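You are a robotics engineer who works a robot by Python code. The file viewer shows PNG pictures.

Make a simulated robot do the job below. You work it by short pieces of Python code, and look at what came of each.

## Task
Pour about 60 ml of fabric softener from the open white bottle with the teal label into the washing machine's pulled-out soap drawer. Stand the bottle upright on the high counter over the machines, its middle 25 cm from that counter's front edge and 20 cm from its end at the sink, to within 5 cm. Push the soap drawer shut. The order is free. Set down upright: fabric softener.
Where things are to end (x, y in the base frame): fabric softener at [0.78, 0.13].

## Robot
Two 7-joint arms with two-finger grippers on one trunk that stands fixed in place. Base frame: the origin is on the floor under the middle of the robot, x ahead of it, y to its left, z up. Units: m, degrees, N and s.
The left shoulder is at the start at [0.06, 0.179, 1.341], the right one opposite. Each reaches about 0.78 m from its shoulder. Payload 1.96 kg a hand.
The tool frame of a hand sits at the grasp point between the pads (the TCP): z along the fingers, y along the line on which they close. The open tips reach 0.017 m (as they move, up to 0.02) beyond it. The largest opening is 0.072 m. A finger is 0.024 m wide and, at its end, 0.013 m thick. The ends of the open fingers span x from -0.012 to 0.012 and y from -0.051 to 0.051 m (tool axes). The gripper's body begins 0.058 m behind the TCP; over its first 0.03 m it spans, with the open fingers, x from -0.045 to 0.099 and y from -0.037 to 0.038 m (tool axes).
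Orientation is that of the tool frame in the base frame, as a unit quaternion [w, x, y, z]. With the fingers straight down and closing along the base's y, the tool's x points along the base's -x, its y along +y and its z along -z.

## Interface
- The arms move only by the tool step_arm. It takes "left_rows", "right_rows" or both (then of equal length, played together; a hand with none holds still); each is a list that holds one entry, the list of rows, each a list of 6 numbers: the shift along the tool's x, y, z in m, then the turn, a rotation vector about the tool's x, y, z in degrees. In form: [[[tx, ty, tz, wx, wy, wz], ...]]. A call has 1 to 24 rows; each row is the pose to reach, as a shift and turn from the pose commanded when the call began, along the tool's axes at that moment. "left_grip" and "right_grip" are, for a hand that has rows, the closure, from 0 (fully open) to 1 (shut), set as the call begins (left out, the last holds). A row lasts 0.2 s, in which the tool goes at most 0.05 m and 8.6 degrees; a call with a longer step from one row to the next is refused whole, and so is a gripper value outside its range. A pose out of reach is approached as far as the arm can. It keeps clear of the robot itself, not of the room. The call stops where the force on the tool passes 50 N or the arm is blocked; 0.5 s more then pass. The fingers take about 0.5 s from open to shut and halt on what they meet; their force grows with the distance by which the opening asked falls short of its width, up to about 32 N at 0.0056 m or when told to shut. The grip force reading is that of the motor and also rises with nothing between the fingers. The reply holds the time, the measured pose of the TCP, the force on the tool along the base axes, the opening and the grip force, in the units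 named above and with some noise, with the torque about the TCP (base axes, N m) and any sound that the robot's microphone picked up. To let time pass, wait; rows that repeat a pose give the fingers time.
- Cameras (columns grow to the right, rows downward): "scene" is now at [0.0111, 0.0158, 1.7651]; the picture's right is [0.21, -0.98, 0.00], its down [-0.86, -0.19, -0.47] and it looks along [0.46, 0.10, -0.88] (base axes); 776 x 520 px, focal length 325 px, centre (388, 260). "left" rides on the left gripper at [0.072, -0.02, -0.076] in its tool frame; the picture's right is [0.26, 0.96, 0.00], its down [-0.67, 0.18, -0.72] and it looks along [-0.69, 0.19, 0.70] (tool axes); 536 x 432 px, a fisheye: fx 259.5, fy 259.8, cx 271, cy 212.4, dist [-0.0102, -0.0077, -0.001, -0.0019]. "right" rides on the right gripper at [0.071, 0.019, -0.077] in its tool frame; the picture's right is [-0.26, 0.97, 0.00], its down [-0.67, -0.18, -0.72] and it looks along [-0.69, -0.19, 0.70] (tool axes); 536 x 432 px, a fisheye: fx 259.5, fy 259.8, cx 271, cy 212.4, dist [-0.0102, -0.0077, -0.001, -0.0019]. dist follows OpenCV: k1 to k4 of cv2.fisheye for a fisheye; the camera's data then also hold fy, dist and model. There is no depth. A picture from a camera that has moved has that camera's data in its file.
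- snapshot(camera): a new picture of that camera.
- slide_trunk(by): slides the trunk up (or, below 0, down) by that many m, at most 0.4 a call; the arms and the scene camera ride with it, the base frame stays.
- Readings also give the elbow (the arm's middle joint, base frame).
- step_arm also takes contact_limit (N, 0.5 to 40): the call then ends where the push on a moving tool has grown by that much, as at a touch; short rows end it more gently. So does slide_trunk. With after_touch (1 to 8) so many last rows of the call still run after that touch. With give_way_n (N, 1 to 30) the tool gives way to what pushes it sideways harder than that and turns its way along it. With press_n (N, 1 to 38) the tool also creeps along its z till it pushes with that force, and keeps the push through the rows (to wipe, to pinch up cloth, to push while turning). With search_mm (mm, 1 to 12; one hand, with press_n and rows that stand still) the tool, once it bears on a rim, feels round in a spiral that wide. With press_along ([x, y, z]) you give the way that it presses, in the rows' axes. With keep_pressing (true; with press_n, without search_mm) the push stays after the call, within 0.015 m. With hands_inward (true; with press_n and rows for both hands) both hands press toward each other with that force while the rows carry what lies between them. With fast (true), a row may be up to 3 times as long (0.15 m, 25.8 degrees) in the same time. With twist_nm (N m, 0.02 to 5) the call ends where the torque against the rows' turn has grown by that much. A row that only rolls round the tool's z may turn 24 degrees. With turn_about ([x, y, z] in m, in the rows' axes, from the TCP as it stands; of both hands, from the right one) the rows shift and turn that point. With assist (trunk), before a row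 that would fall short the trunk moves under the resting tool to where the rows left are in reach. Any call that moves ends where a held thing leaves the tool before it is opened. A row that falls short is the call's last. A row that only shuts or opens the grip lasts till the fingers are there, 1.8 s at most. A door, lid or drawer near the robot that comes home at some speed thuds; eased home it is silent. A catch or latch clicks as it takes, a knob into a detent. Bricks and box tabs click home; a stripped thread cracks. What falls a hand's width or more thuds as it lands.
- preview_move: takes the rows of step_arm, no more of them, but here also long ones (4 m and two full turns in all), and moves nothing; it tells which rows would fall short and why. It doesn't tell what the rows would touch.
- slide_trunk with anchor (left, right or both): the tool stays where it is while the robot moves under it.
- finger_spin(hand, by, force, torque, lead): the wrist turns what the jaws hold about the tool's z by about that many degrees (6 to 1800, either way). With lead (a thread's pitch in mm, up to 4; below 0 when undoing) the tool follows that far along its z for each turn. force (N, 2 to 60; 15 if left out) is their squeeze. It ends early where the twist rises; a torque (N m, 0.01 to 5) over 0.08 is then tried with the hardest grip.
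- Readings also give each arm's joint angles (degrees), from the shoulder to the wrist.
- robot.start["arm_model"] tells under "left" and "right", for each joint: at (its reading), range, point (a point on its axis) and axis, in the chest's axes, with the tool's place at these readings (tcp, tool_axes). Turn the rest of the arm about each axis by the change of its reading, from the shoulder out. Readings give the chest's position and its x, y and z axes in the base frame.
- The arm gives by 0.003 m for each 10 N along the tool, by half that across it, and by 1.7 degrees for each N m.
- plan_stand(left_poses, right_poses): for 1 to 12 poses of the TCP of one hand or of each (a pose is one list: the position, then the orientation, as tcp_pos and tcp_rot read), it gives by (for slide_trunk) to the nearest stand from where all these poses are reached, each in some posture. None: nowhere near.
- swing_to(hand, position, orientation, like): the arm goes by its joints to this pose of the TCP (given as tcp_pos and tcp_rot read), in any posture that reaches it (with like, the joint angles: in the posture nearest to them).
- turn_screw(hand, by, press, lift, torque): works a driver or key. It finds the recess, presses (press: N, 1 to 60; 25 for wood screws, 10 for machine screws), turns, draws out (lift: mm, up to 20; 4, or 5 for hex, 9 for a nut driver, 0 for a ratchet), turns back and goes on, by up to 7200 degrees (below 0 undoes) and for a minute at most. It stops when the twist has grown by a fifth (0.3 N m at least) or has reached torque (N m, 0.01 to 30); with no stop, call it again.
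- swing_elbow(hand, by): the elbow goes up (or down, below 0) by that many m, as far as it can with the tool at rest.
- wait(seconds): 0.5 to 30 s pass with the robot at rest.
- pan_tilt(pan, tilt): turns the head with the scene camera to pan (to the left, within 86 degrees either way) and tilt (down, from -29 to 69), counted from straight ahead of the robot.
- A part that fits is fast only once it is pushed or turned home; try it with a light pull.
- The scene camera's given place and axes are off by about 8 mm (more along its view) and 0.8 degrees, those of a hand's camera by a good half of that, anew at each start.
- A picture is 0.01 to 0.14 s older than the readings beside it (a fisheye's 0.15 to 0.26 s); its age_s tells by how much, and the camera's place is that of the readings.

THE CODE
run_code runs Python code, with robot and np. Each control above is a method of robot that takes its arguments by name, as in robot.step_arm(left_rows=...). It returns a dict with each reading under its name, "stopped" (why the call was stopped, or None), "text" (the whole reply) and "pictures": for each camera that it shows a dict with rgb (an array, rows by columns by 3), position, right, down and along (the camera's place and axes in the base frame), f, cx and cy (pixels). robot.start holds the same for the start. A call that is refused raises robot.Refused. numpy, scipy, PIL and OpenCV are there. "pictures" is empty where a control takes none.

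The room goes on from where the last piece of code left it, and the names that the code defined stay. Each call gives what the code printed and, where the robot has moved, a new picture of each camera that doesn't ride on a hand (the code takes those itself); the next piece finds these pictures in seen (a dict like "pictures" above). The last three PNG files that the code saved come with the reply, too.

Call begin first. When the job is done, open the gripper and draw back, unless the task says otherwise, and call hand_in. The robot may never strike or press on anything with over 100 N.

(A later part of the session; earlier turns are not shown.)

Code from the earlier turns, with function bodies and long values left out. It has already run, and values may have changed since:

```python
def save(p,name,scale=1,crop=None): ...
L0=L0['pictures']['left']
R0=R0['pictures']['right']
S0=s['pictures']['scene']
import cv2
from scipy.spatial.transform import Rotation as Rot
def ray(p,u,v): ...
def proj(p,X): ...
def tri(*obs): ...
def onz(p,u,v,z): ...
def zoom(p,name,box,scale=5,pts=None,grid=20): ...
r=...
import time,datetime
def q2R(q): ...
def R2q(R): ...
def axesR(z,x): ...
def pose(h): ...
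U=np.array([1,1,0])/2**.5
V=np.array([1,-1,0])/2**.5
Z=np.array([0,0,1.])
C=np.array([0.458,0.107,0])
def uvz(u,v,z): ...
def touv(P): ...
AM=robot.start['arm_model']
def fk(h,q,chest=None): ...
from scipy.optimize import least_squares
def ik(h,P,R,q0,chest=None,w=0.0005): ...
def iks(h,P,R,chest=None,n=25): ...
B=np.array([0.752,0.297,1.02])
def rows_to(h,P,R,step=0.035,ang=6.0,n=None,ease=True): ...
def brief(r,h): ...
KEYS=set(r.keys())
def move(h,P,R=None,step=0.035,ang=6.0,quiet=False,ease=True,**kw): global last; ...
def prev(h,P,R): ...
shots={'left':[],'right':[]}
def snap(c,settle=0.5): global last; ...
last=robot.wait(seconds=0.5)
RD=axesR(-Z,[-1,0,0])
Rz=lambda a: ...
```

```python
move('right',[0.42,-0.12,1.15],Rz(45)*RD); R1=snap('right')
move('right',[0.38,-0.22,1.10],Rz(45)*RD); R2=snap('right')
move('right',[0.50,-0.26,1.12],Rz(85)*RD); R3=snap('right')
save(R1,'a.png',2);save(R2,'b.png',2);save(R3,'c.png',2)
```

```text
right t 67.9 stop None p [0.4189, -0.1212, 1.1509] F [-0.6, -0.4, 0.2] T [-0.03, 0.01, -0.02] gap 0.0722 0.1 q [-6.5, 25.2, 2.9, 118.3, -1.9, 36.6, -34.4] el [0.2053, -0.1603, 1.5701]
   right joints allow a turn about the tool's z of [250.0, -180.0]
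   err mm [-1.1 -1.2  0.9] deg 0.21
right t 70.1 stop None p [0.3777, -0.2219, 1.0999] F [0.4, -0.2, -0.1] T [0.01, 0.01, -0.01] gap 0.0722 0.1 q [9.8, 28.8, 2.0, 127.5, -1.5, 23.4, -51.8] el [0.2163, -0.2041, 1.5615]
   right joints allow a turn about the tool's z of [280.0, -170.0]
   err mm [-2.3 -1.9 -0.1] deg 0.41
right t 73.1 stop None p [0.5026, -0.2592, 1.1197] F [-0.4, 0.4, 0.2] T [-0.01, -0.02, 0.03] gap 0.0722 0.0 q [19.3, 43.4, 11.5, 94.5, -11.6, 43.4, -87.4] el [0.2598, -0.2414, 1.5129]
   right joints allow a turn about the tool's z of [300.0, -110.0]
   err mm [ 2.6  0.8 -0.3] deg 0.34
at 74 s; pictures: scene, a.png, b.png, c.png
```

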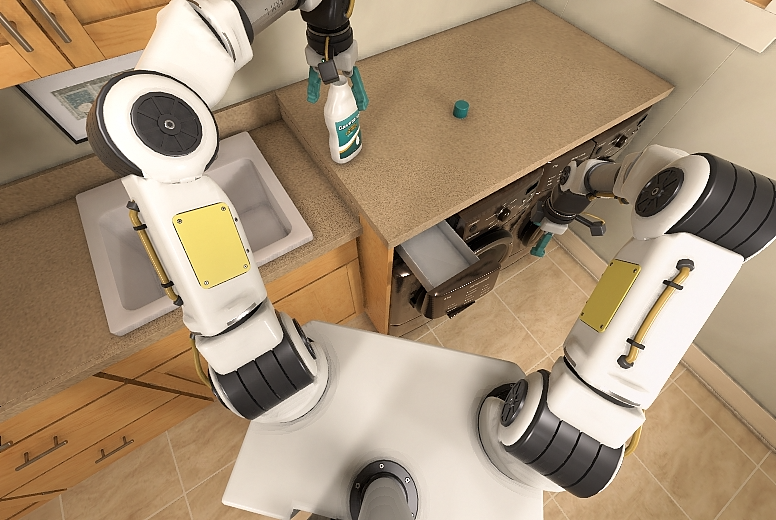

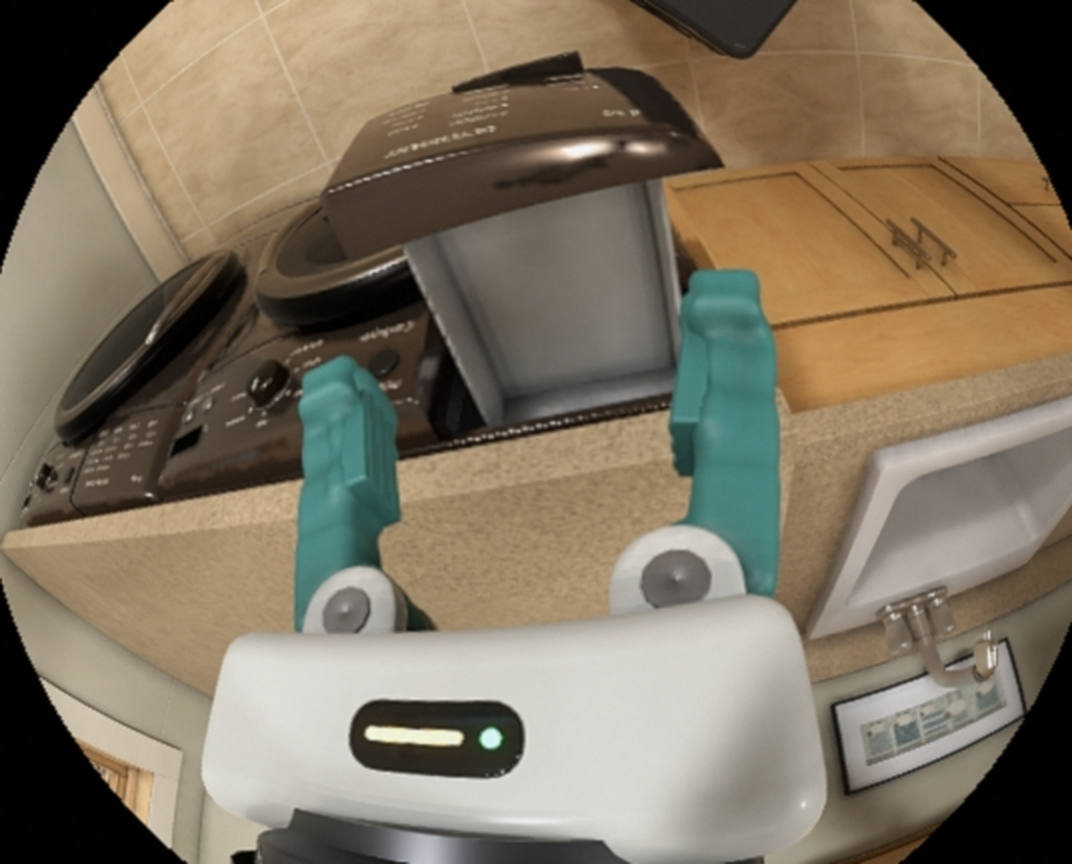

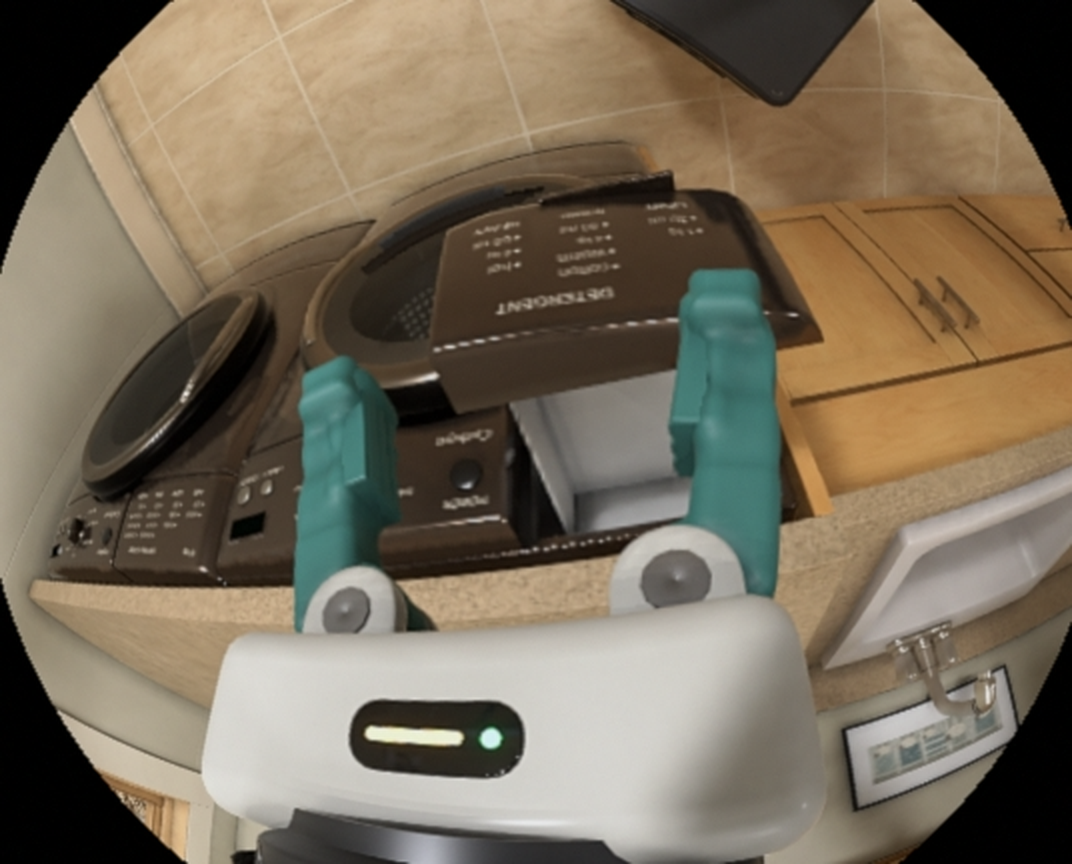

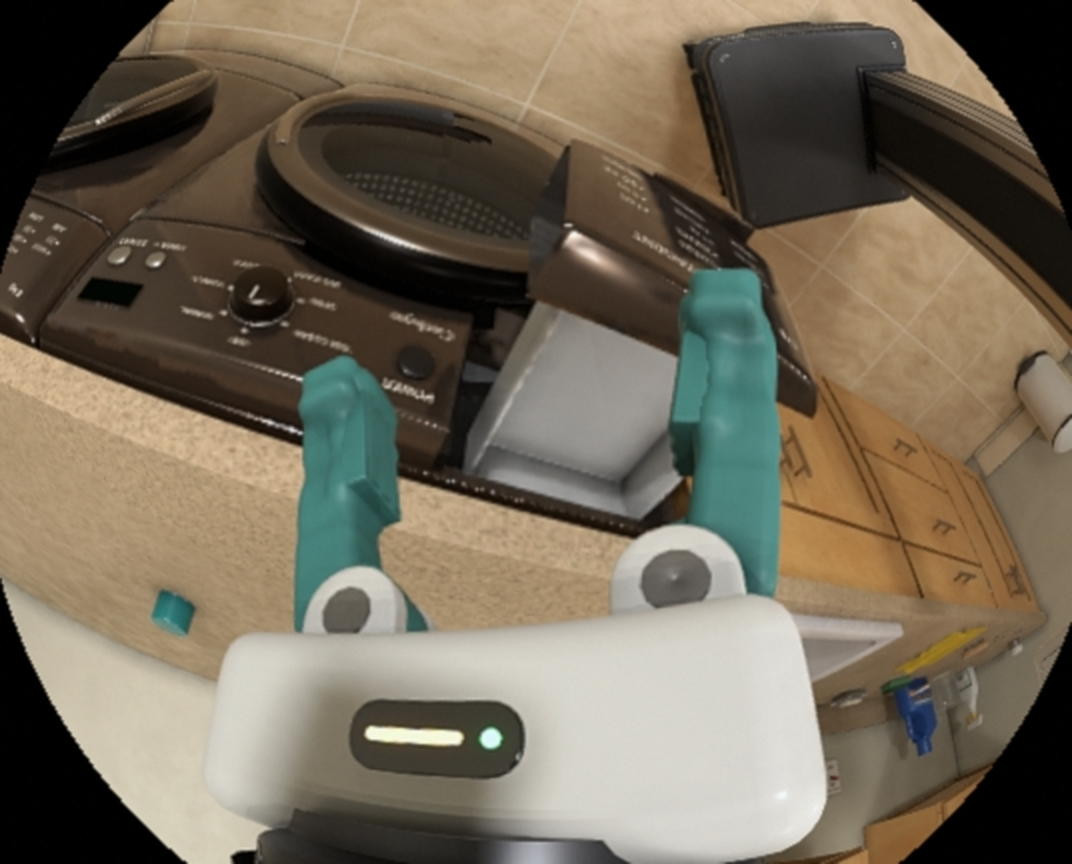

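```python
def T2(name,*obs):
    X,e=tri(*[(p,(u-.5)/2,(v-.5)/2) for p,u,v in obs]); print(name,X,touv(X),e); return X
T2('panel top back right',(R0,474,287),(R1,350,261),(R2,457,413),(R3,529,298))
T2('panel top front right',(R0,441,268),(R1,324,194),(R2,432,350),(R3,567,224))
T2('panel top back left',(R1,724,166),(R2,823,342),(R3,815,417))
T2('panel bottom front right',(R1,368,121),(R2,448,229),(R3,572,141))
T2('floor back right',(R1,506,396),(R2,575,494),(R3,487,444))
T2('floor back left',(R1,673,368),(R3,624,484))
T2('handle left',(R0,518,68),(R1,578,52),(R2,672,171))
T2('handle right',(R0,474,151),(R1,453,89),(R2,541,200),(R3,654,175))
T2('power',(R0,571,347),(R1,385,363),(R2,465,473),(R3,414,361))
T2('ctr low corner',(R0,819,168),(R2,832,514))
T2('ctr far corner',(R1,3,543),(R2,33,582))
# wall lines on planes
for z in (0.93,0.94,0.95,0.96):
    print(z,'right wall',[touv(onz(p,u/2,v/2,z))[:2] for p,u,v in [(R0,509,262),(R0,660,340),(R1,402,245),(R1,490,426),(R2,508,402),(R2,567,533),(R3,535,302),(R3,466,440)]])
    print(z,'left wall',[touv(onz(p,u/2,v/2,z))[:2] for p,u,v in [(R0,616,101),(R0,775,213),(R1,660,180),(R1,681,300)]],touv(onz(S0,432,286,z)),touv(onz(S0,400,244,z)))
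```

```text
panel top back right [ 0.5254 -0.1942  0.9584] [-0.1653  0.2606  0.9584] [0.0092, 0.0043, 0.0005, 0.0062]
panel top front right [ 0.4983 -0.2225  0.9459] [-0.2045  0.2615  0.9459] [0.0018, 0.0007, 0.0011, 0.002]
panel top back left [ 0.3704 -0.0334  0.9539] [-0.1612  0.0373  0.9539] [0.0008, 0.0012, 0.0008]
panel bottom front right [ 0.4847 -0.2364  0.8275] [-0.2239  0.2617  0.8275] [0.0006, 0.0036, 0.0038]
floor back right [ 0.6335 -0.0349  0.8933] [0.0238 0.2244 0.8933] [0.0015, 0.0045, 0.0031]
floor back left [0.5376 0.0784 0.8858] [0.0361 0.0765 0.8858] [0.0012, 0.0012]
handle left [ 0.3647 -0.1202  0.8125] [-0.2266  0.0947  0.8125] [0.0011, 0.0012, 0.0002]
handle right [ 0.4356 -0.1873  0.8161] [-0.2239  0.1923  0.8161] [0.0005, 0.0014, 0.0022, 0.002]
power [ 0.6439 -0.1417  0.9012] [-0.0444  0.3073  0.9012] [0.0005, 0.0003, 0.0019, 0.0013]
ctr low corner [0.4638 0.096  0.9751] [-0.0037  0.0119  0.9751] [0.0029, 0.0029]
ctr far corner [ 1.4713 -0.8608  0.9699] [0.0322 1.4008 0.9699] [0.0075, 0.0075]
0.93 right wall [array([-0.1532,  0.2356]), array([0.0155, 0.2364]), array([-0.1486,  0.2364]), array([0.0229, 0.2346]), array([-0.1406,  0.2375]), array([0.025 , 0.2362]), array([-0.1418,  0.2519]), array([-0.0084,  0.2495])]
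0.93 left wall [array([-0.152 ,  0.0665]), array([0.0192, 0.0661]), array([-0.1487,  0.0712]), array([-0.0598,  0.0692])] [-0.1391  0.0491  0.93  ] [0.023  0.0497 0.93  ]
0.94 right wall [array([-0.1551,  0.2307]), array([0.0094, 0.2314]), array([-0.1523,  0.2322]), array([0.0134, 0.2305]), array([-0.1496,  0.2342]), array([0.0093, 0.2329]), array([-0.1476,  0.2543]), array([-0.0192,  0.2521])]
0.94 left wall [array([-0.1539,  0.0658]), array([0.0129, 0.0654]), array([-0.1525,  0.0725]), array([-0.0665,  0.0707])] [-0.142   0.0455  0.94  ] [0.0181 0.0461 0.94  ]
0.95 right wall [array([-0.1572,  0.2258]), array([0.0033, 0.2266]), array([-0.1561,  0.2282]), array([0.0039, 0.2265]), array([-0.1585,  0.2309]), array([-0.0064,  0.2297]), array([-0.1533,  0.257 ]), array([-0.0298,  0.2547])]
0.95 left wall [array([-0.156 ,  0.0651]), array([0.0068, 0.0646]), array([-0.1562,  0.074 ]), array([-0.0732,  0.0722])] [-0.1449  0.0419  0.95  ] [0.0132 0.0425 0.95  ]
0.96 right wall [array([-0.1591,  0.2209]), array([-0.0028,  0.2216]), array([-0.1599,  0.2241]), array([-0.0055,  0.2225]), array([-0.1674,  0.2275]), array([-0.022 ,  0.2263]), array([-0.159 ,  0.2594]), array([-0.0405,  0.2573])]
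0.96 left wall [array([-0.158 ,  0.0643]), array([0.0006, 0.0639]), array([-0.1599,  0.0755]), array([-0.0799,  0.0737])] [-0.1477  0.0384  0.96  ] [0.0085 0.0389 0.96  ]
at 74 s; pictures: none, as the robot has not moved
```

```python
Ry=lambda a: Rot.from_euler('y',a,degrees=True)
def hp(head,pitch,xs=1):
    zt=np.array([np.cos(np.radians(head))*np.cos(np.radians(pitch)),np.sin(np.radians(head))*np.cos(np.radians(pitch)),-np.sin(np.radians(pitch))])
    up=np.array([np.cos(np.radians(head))*np.sin(np.radians(pitch)),np.sin(np.radians(head))*np.sin(np.radians(pitch)),np.cos(np.radians(pitch))])
    return axesR(zt,xs*up)
print(prev('left',[0.58,0.20,1.30],Rz(15)*RD))
print(prev('left',[0.55,0.30,1.22],Rz(0)*RD))
print(prev('left',[0.56,0.10,1.20],Rz(45)*RD))
move('left',[0.58,0.20,1.30],Rz(15)*RD); L1=snap('left')
save(L1,'a.png',2)
```

```text
every row is in reach
every row is in reach
every row is in reach
left t 75.7 stop None p [0.5778, 0.1996, 1.2996] F [-0.3, -0.7, 0.3] T [0.04, 0.02, 0.0] gap 0.0718 0.0 q [33.2, 54.5, 63.0, 62.3, 133.1, -86.4, -146.1] el [0.2682, 0.2753, 1.484]
   left joints allow a turn about the tool's z of [30.0, -330.0]
   err mm [-2.2 -0.4 -0.4] deg 0.31
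at 76 s; pictures: scene, a.png
```

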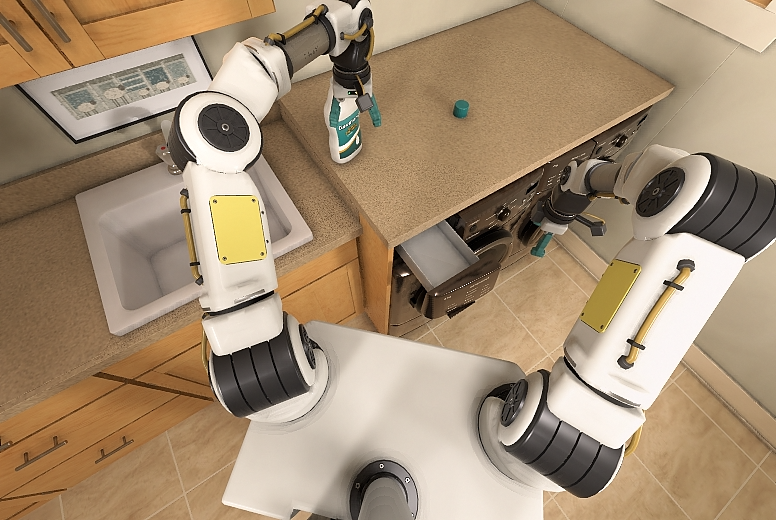

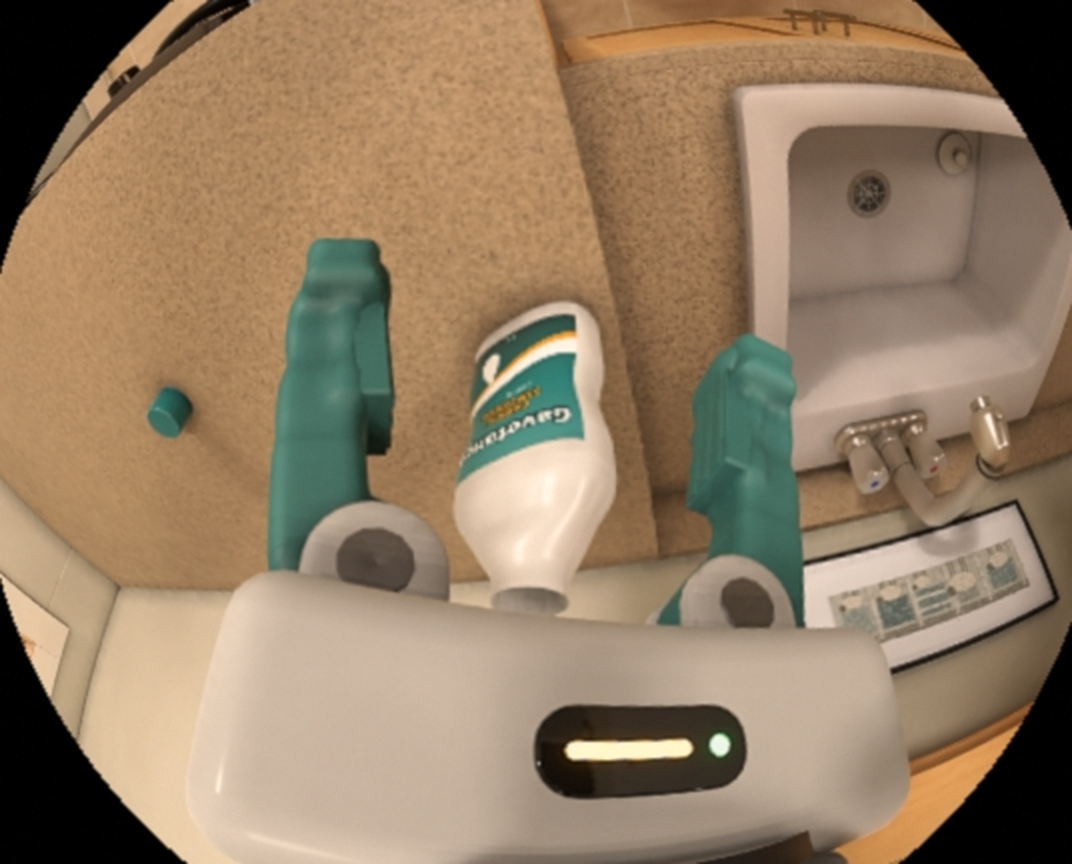

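```python
for P,R in [([0.60,0.14,1.16],hp(45,50,-1)),([0.58,0.30,1.17],hp(0,50,-1)),([0.58,0.40,1.17],hp(-30,50,-1))]:
    print(prev('left',P,R))
```

```text
every row is in reach
every row is in reach
left hand would fall short: row 8, 9, 10, 11, 12 (row 8: joint 7 at its end (1 is at the shoulder); short by 0.016 m and 4.0 degrees; another posture of the arm reaches the last pose; with assist the robot looks for a place from which the rows are in reach)
at 76 s; pictures: scene
```

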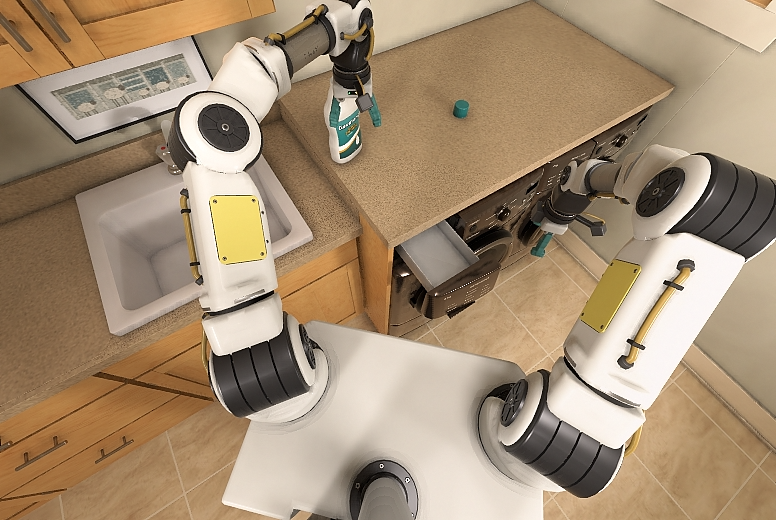

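```python
move('left',[0.62,0.16,1.16],hp(40,50,-1)); L2=snap('left')
move('left',[0.59,0.30,1.16],hp(-5,50,-1)); L3=snap('left')
save(L2,'a.png',2);save(L3,'b.png',2)
```

```text
left t 78.9 stop None p [0.6187, 0.1588, 1.1618] F [0.2, 1.0, 0.4] T [-0.01, -0.02, 0.01] gap 0.0718 0.1 q [13.9, 54.5, 36.9, 85.7, 91.5, -53.5, -73.1] el [0.2944, 0.2159, 1.4756]
   left joints allow a turn about the tool's z of [90.0, -240.0]
   err mm [-1.3 -1.2  1.8] deg 0.5
left t 82.4 stop None p [0.5905, 0.3019, 1.1593] F [0.3, -1.1, 0.0] T [0.01, 0.04, -0.02] gap 0.0718 0.1 q [53.9, 51.7, 45.5, 99.9, 103.6, -10.8, -145.0] el [0.2136, 0.3465, 1.4898]
   left joints allow a turn about the tool's z of [30.0, -360.0]
   err mm [ 0.5  1.9 -0.7] deg 0.47
at 83 s; pictures: scene, a.png, b.png
```

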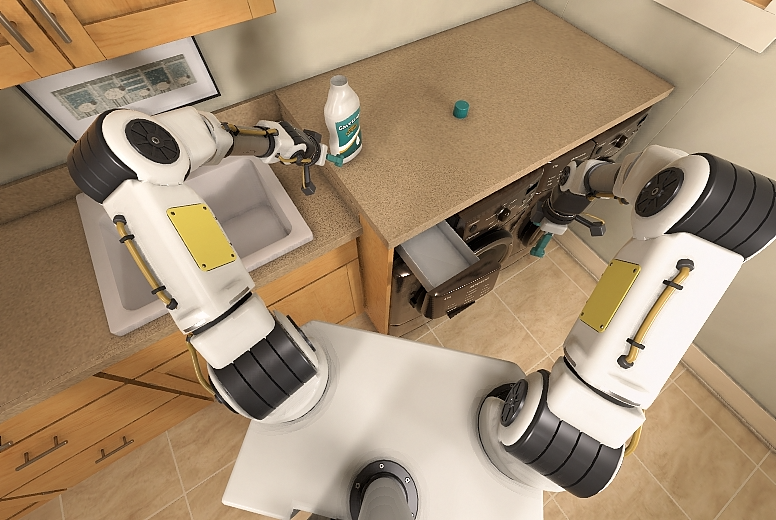

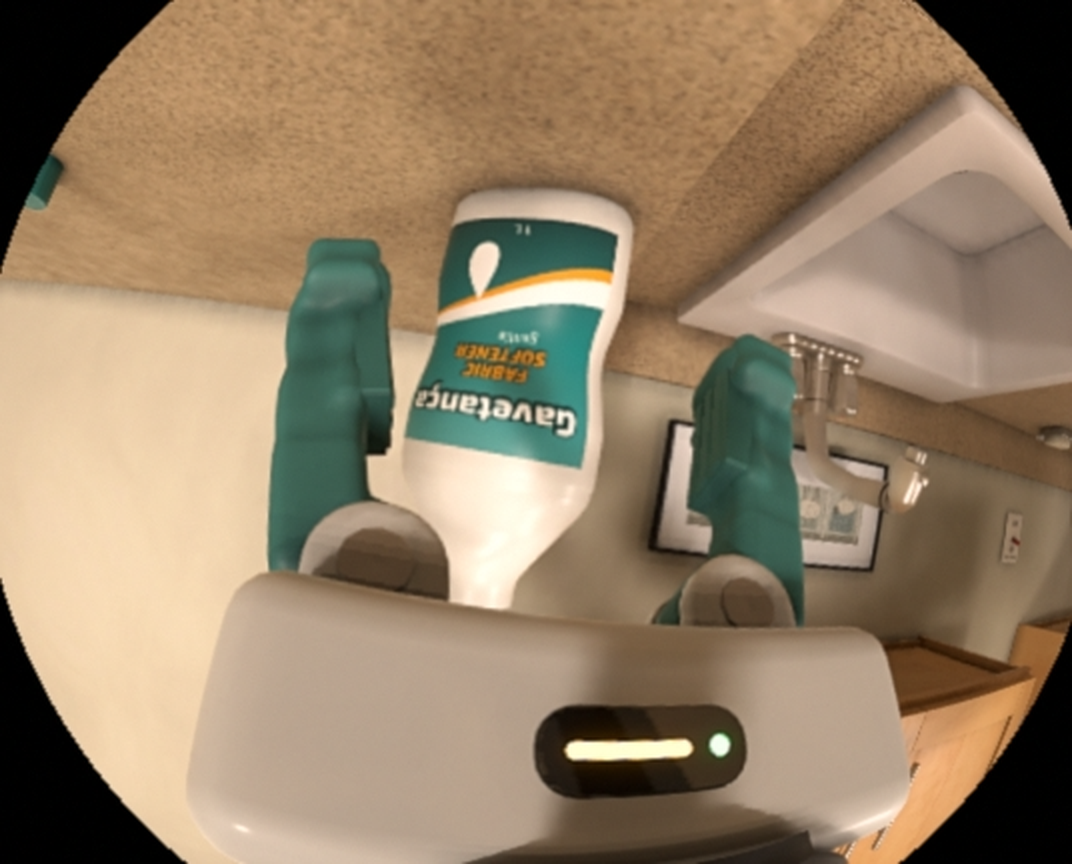

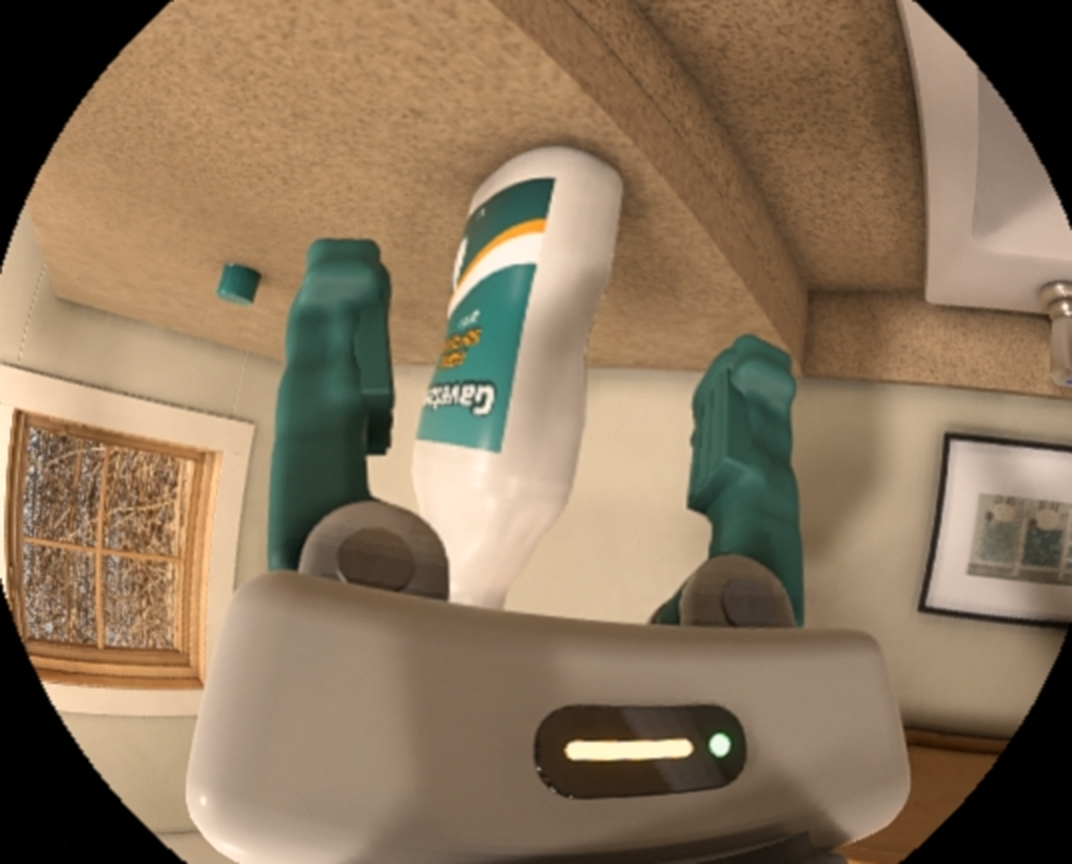

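```python
a=T2('label top L',(L0,588.5,393.5),(L1,584,438),(L2,581,468),(L3,501,452))
b=T2('label bot L',(L0,581,305.5),(L1,576,315),(L2,618,234),(L3,555,179))
c=T2('label top R',(L0,509.5,446.5),(L1,460,484),(L2,406,437))
d=T2('label bot R',(L1,476,359),(L2,454,225))
T2('1L',(L1,511,339),(L2,523,229),(L3,481,213))
T2('stripe L',(L0,583,334),(L1,576,353),(L2,604,309),(L3,536,265))
T2('mouth',(L0,566,521),(L1,530,601))
T2('cap top',(L1,165,421),(L2,37,204),(L3,235,297))
print(np.degrees(np.arctan2(*(c-a)[[1,0]])),np.degrees(np.arctan2(*(d-b)[[1,0]])),np.linalg.norm(c-a))
zoom(L2,'a.png',(180,80,340,320),4.5,grid=10)
zoom(L3,'b.png',(180,60,340,320),4.5,grid=10)
zoom(L1,'c.png',(200,135,330,320),5.5,grid=10)
```

```text
label top L [0.6989 0.2969 1.167 ] [0.3046 0.0361 1.167 ] [0.0011, 0.0011, 0.0018, 0.0011]
label bot L [0.6986 0.298  1.0374] [0.3052 0.0351 1.0374] [0.0008, 0.0017, 0.0009, 0.0007]
label top R [0.7789 0.2493 1.1662] [0.3275 0.1263 1.1662] [0.0022, 0.0024, 0.004]
label bot R [0.7751 0.2467 1.0422] [0.323  0.1254 1.0422] [0.0031, 0.0031]
1L [0.7395 0.2641 1.0435] [0.3101 0.088  1.0435] [0.0006, 0.001, 0.0006]
stripe L [0.7009 0.2975 1.0829] [0.3065 0.0371 1.0829] [0.0004, 0.0009, 0.0007, 0.0002]
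mouth [0.7497 0.2907 1.2532] [0.3362 0.0764 1.2532] [0.0003, 0.0003]
cap top [ 1.0088 -0.0261  1.0489] [0.2954 0.4836 1.0489] [0.0082, 0.0068, 0.0034]
-30.752645551131614 -33.84534026107169 0.09309350138436094
at 83 s; pictures: a.png, b.png, c.png
```

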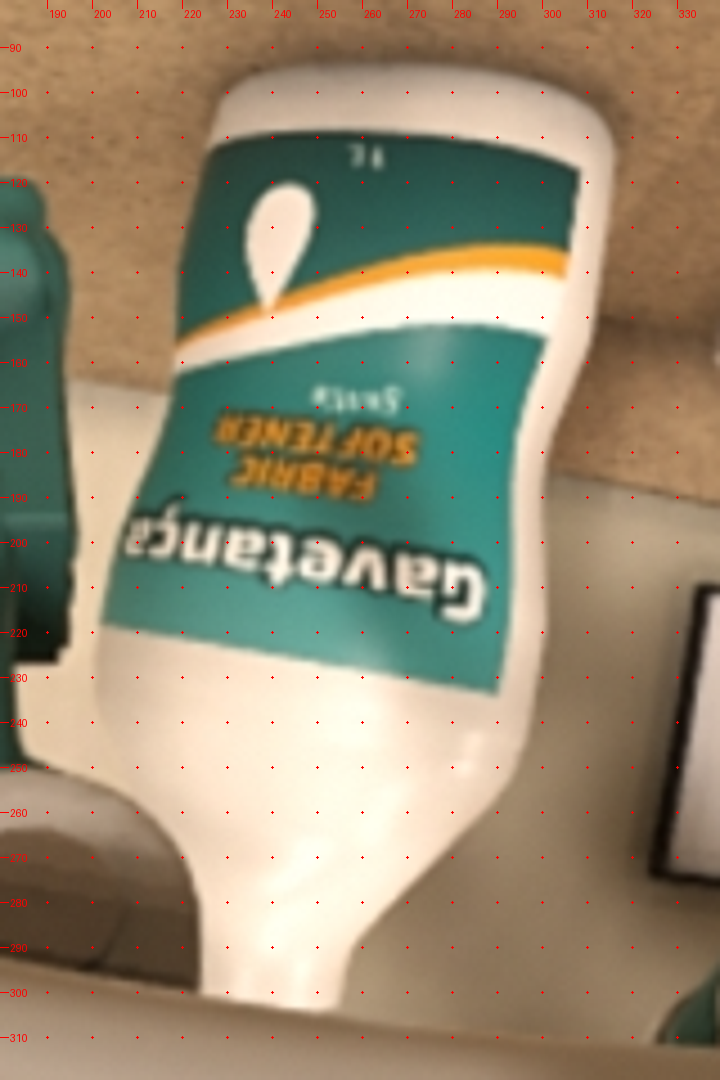

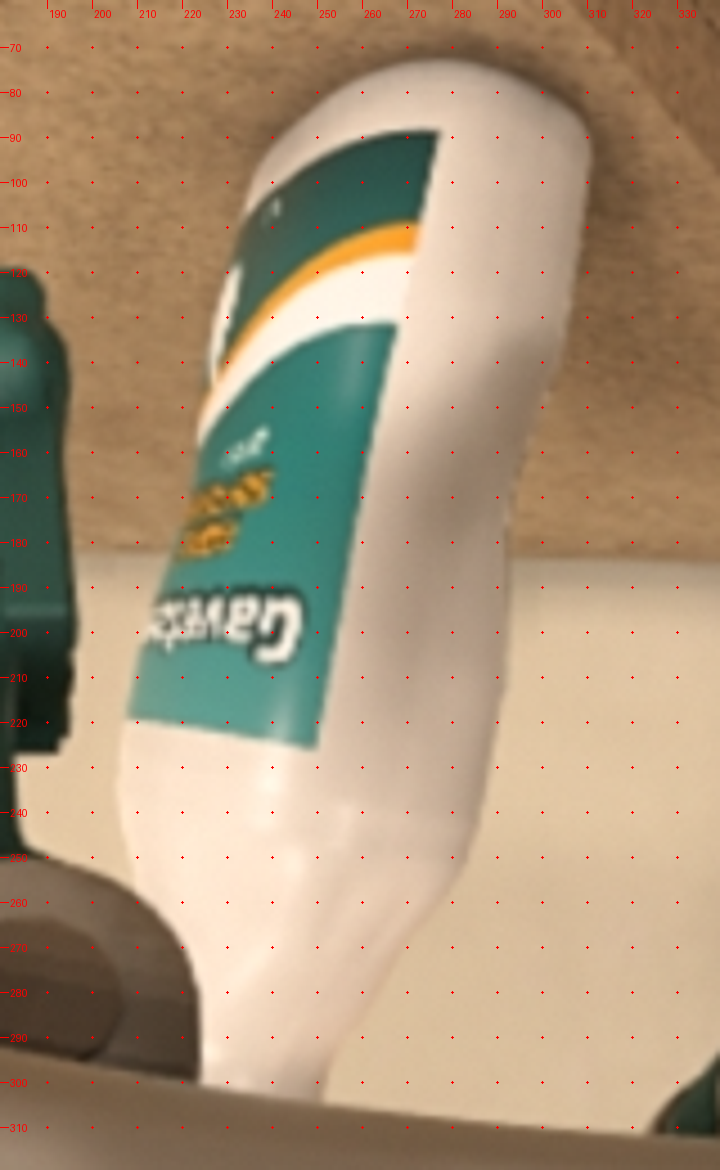

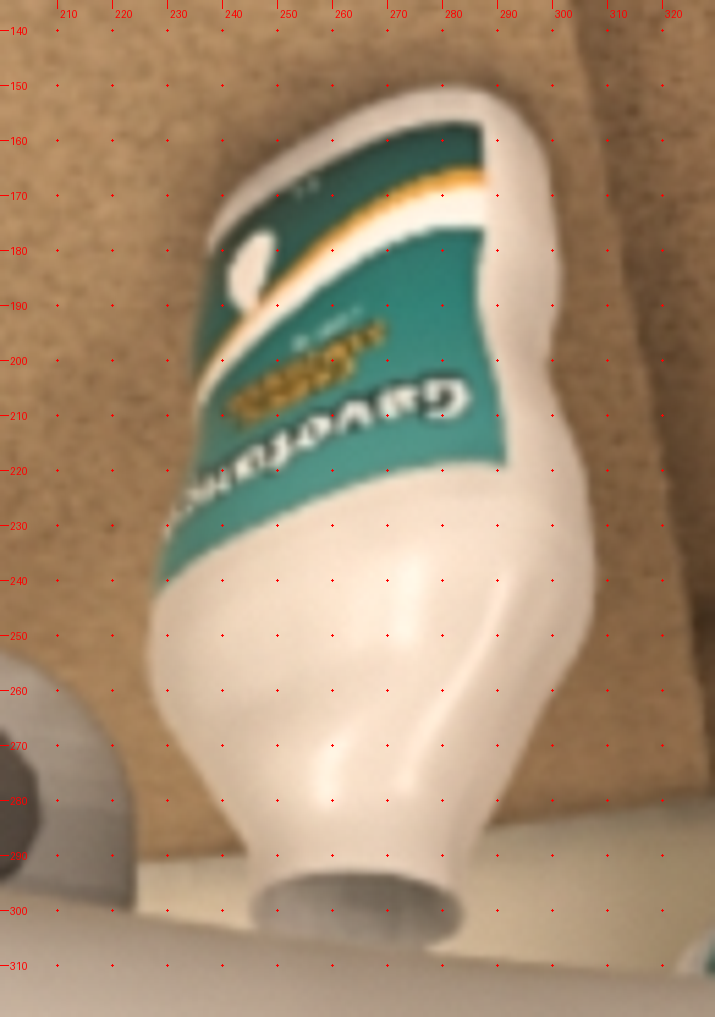

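```python
def rod(a,t):
    K=np.array([[0,-a[2],a[1]],[a[2],0,-a[0]],[-a[1],a[0],0]]);return np.eye(3)+np.sin(t)*K+(1-np.cos(t))*K@K
_M={h:(np.array(AM[h]['point']),np.array(AM[h]['axis'])/np.linalg.norm(AM[h]['axis'],axis=1)[:,None],np.array(AM[h]['at']),np.array(AM[h]['tcp']),np.array(AM[h]['tool_axes']).T,np.array(AM[h]['range'])) for h in AM}
def fkj(h,q,ch):
    Pp,A,at,tcp,TA,rg=_M[h];R=np.eye(3);t=np.array(ch,float);ps=[];axs=[]
    for i in range(7):
        ps.append(R@Pp[i]+t);axs.append(R@A[i]);Ri=rod(A[i],np.radians(q[i]-at[i]));t=R@(Pp[i]-Ri@Pp[i])+t;R=R@Ri
    p=R@tcp+t;ps=np.array(ps);axs=np.array(axs)
    return p,R@TA,np.vstack([np.cross(axs,p-ps).T,axs.T]),ps
def ik(h,P,R,q0,ch,it=60):
    rg=_M[h][5];q=np.array(q0,float);Rm=R.as_matrix()
    for k in range(it):
        p,Rc,J,ps=fkj(h,q,ch);e=np.r_[(P-p)*4,cv2.Rodrigues(Rm@Rc.T)[0].ravel()];J[:3]*=4
        if np.linalg.norm(e)<1e-3:break
        dq=J.T@np.linalg.solve(J@J.T+0.003*np.eye(6),e);dq*=min(1,0.5/np.abs(dq).max())
        q=np.clip(q+np.degrees(dq),rg[:,0]+3,rg[:,1]-3)
    return q,np.linalg.norm(e),ps
B=np.array([0.750,0.291,1.015])
def dirh(h): return np.array([np.cos(np.radians(h)),np.sin(np.radians(h)),0])
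Rzt=lambda a: Rot.from_euler('z',a,degrees=True)
t0=time.time()
for dz in (-0.1,-0.15,-0.2,-0.25):
    ch=np.array([0.0036,0.0015,1.3406+dz]); q=[54,52,45,100,104,-11,35]
    print('dz',dz)
    for name,P,R in [('pre',B+[0,0,.11]-0.12*dirh(-28),hp(-28,0)),('grasp',B+[0,0,.11],hp(-28,0)),('mid',np.array([0.55,0.1,1.16]),hp(-35,0)),('up',uvz(-0.2,0.15,1.12),hp(-45,0)),('pour',uvz(-0.2,0.15,1.0),hp(-45,0)*Rzt(-75)),('place',np.array([0.78,0.13,1.125]),hp(-28,0))]:
        q,e,ps=ik('left',P,R,q,ch); print('  ',name,q.round(0),round(e,4),ps[3].round(2),ps[5].round(2))
print(time.time()-t0)
```

```text
dz -0.1
   pre [59. 72. 42. 76. 81. 47. 34.] 0.0005 [0.22 0.39 1.3 ] [0.48 0.44 1.13]
   grasp [35. 85. 39. 40. 77. 43. 51.] 0.0002 [0.3  0.32 1.24] [0.58 0.38 1.13]
   mid [ 63.  68.  63. 122. 125.  37. -23.] 0.0001 [0.21 0.39 1.33] [0.4  0.21 1.16]
   up [ 35. 102.  70. 128. 152.  52. -80.] 0.0027 [0.29 0.3  1.17] [ 0.29 -0.01  1.12]
   pour [ 55. 144.  61. 113. 127.  26. -21.] 0.0001 [0.17 0.28 1.01] [ 0.29 -0.01  1.  ]
   place [ 24. 117. 125.  44. 131. -17. -83.] 0.0002 [0.3  0.25 1.14] [0.61 0.22 1.12]
dz -0.15
   pre [64. 69. 51. 79. 75. 41. 40.] 0.0002 [0.2  0.4  1.27] [0.48 0.44 1.13]
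   grasp [39. 79. 46. 46. 70. 38. 54.] 0.001 [0.29 0.33 1.22] [0.58 0.38 1.13]
   mid [ 68.  64.  72. 124. 131.  31. -24.] 0.0 [0.19 0.4  1.3 ] [0.4  0.21 1.16]
   up [ 34.  93.  77. 132. 161.  52. -80.] 0.0615 [0.3  0.3  1.17] [ 0.29 -0.01  1.12]
   pour [ 50. 137.  66. 120. 141.  33. -29.] 0.0 [0.2  0.29 0.98] [ 0.29 -0.01  1.  ]
   place [ 29. 107. 110.  50. 138. -12. -73.] 0.0007 [0.3  0.28 1.12] [0.61 0.22 1.12]
dz -0.2
   pre [68. 66. 58. 81. 68. 37. 47.] 0.0005 [0.18 0.4  1.24] [0.48 0.44 1.13]
   grasp [41. 75. 51. 49. 63. 35. 61.] 0.0008 [0.28 0.33 1.19] [0.58 0.38 1.13]
   mid [ 69.  49.  74. 124. 131.  33.  -8.] 0.0002 [0.17 0.36 1.31] [0.4  0.21 1.16]
   up [ 29.  55.  73. 134. 161.  52. -48.] 0.2529 [0.28 0.26 1.29] [ 0.29 -0.01  1.12]
   pour [ 36. 106.  68. 126. 148.  51.  -6.] 0.0 [0.29 0.3  1.05] [ 0.29 -0.01  1.  ]
   place [ 30. 103. 112.  52. 115. -13. -49.] 0.0003 [0.31 0.28 1.09] [0.61 0.22 1.13]
dz -0.25
   pre [68. 60. 60. 81. 67. 36. 55.] 0.0002 [0.18 0.39 1.21] [0.48 0.44 1.13]
   grasp [41. 69. 50. 48. 61. 34. 69.] 0.0009 [0.28 0.33 1.17] [0.58 0.38 1.13]
   mid [ 74.  40.  81. 123. 128.  30.   4.] 0.0003 [0.14 0.34 1.3 ] [0.4  0.21 1.16]
   up [  9.  15.  50. 134. 161.  52.  -8.] 0.2655 [0.16 0.17 1.35] [ 0.29 -0.    1.12]
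   pour [ 35.  98.  74. 131. 159.  52.  -7.] 0.0235 [0.3  0.3  1.05] [ 0.29 -0.01  1.  ]
   place [ 31.  93. 103.  52. 125. -12. -45.] 0.0001 [0.31 0.29 1.09] [0.61 0.22 1.13]
1.2486791610717773
at 83 s; pictures: none, as the robot has not moved
```

```python
print(prev('right',[0.40,-0.40,1.30],Rz(45)*RD))
move('right',[0.40,-0.40,1.30],Rz(45)*RD)
move('left',[0.58,0.36,1.22],hp(-10,30,-1))
print(robot.preview_move(left_rows=[[[0,0,0,0,0,-a] for a in range(15,181,15)]])['text'])
```

```text
right hand would fall short: row 9, 10, 11, 12 (row 9: joint 6 at its end (1 is at the shoulder); short by 0.019 m and 3.0 degrees; another posture of the arm reaches the last pose; with assist the robot looks for a place from which the rows are in reach)
right t 85.2 stop None p [0.4354, -0.3517, 1.2391] F [0.2, -0.3, 0.3] T [-0.03, 0.04, 0.01] gap 0.0722 0.0 q [28.0, 22.0, 3.3, 102.9, -1.5, 55.0, -82.2] el [0.178, -0.2404, 1.5776]
   right joints allow a turn about the tool's z of [260.0, -90.0]
   right hand out of reach, approached as far as the arm can row 7 (row 7: joint 6 at its end (1 is at the shoulder); short by 0.009 m and 1.0 degrees)
   err mm [ 35.4  48.3 -60.9] deg 13.15
left t 86.8 stop None p [0.5819, 0.3593, 1.2187] F [-0.1, -0.7, 0.2] T [0.02, -0.02, -0.01] gap 0.0718 0.0 q [64.5, 46.1, 42.4, 103.8, 101.0, 15.6, -149.1] el [0.1765, 0.3594, 1.5105]
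   left joints allow a turn about the tool's z of [30.0, -360.0]
   err mm [ 1.9 -0.7 -1.3] deg 0.26
every row is in reach
at 87 s; pictures: scene
```

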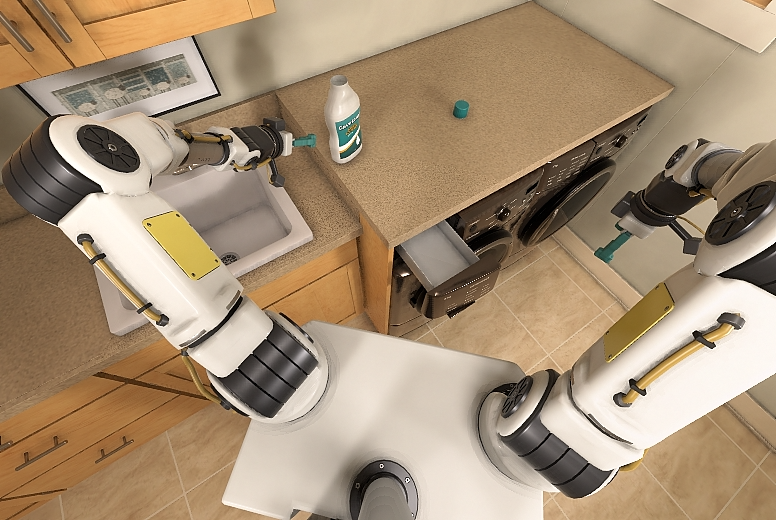

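```python
last=robot.step_arm(left_rows=[[[0,0,0,0,0,-a] for a in range(12,181,12)]]); brief(last,'left')
last=robot.slide_trunk(by=-0.15,anchor='left'); brief(last,'left'); print(last['chest position'],last['right_tcp_pos'])
P=B+[0,0,.125]-0.16*dirh(-28); R=hp(-28,0); print(P,prev('left',P,R))
```

```text
left t 90.2 stop None p [0.5815, 0.3596, 1.2185] F [0.7, 0.0, -0.4] T [0.01, 0.02, 0.02] gap 0.0718 0.2 q [77.8, 59.8, 61.9, 103.8, 147.3, 0.9, -29.5] el [0.1394, 0.4078, 1.4639]
   left joints allow a turn about the tool's z of [210.0, -220.0]
left t 93.0 stop None p [0.582, 0.3595, 1.219] F [0.2, 0.1, 0.0] T [0.04, 0.0, -0.05] gap 0.0718 0.0 q [85.7, 46.8, 78.4, 98.7, 154.2, -17.2, -24.5] el [0.1071, 0.3759, 1.3686]
[0.001, 0.0002, 1.1908] [0.4324, -0.3531, 1.0894]
[0.60872839 0.36611545 1.14      ] every row is in reach
at 93 s; pictures: scene
```

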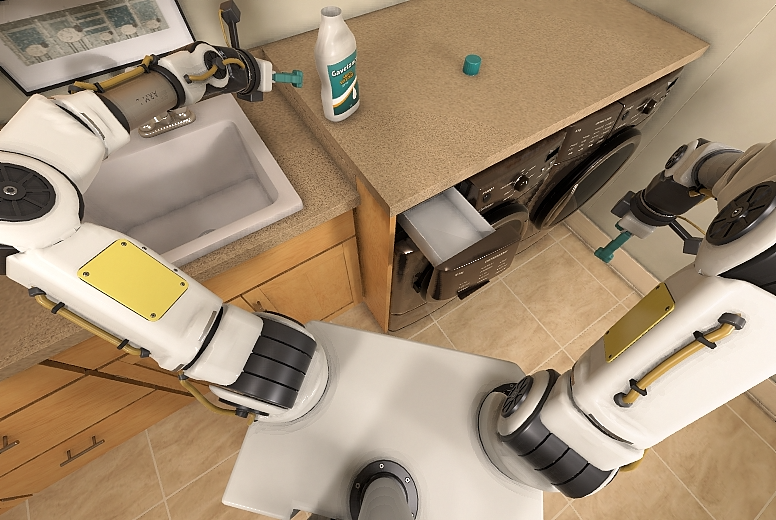

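```python
move('left',B+[0,0,.20]-0.15*dirh(-28),hp(-28,0)); L4=snap('left')
move('left',B+[0,0,.13]-0.12*dirh(-28),hp(-28,0)); L5=snap('left')
save(L4,'a.png',2);save(L5,'b.png',2)
```

```text
left t 95.5 stop None p [0.6163, 0.3599, 1.214] F [-0.1, -0.7, -0.8] T [0.02, -0.01, 0.0] gap 0.0718 0.1 q [79.5, 101.1, 105.3, 86.1, 139.2, -28.2, -58.5] el [0.1432, 0.434, 1.1488]
   left joints allow a turn about the tool's z of [130.0, -240.0]
   err mm [-1.3 -1.5 -1. ] deg 0.27
left t 97.2 stop None p [0.6439, 0.3495, 1.1471] F [1.0, -0.1, 0.0] T [-0.02, 0.02, 0.02] gap 0.0718 0.0 q [73.3, 110.6, 105.5, 79.9, 136.6, -28.5, -67.3] el [0.1651, 0.4116, 1.1068]
   left joints allow a turn about the tool's z of [120.0, -250.0]
   err mm [-0.1  2.2  2.1] deg 0.15
at 98 s; pictures: scene, a.png, b.png
```

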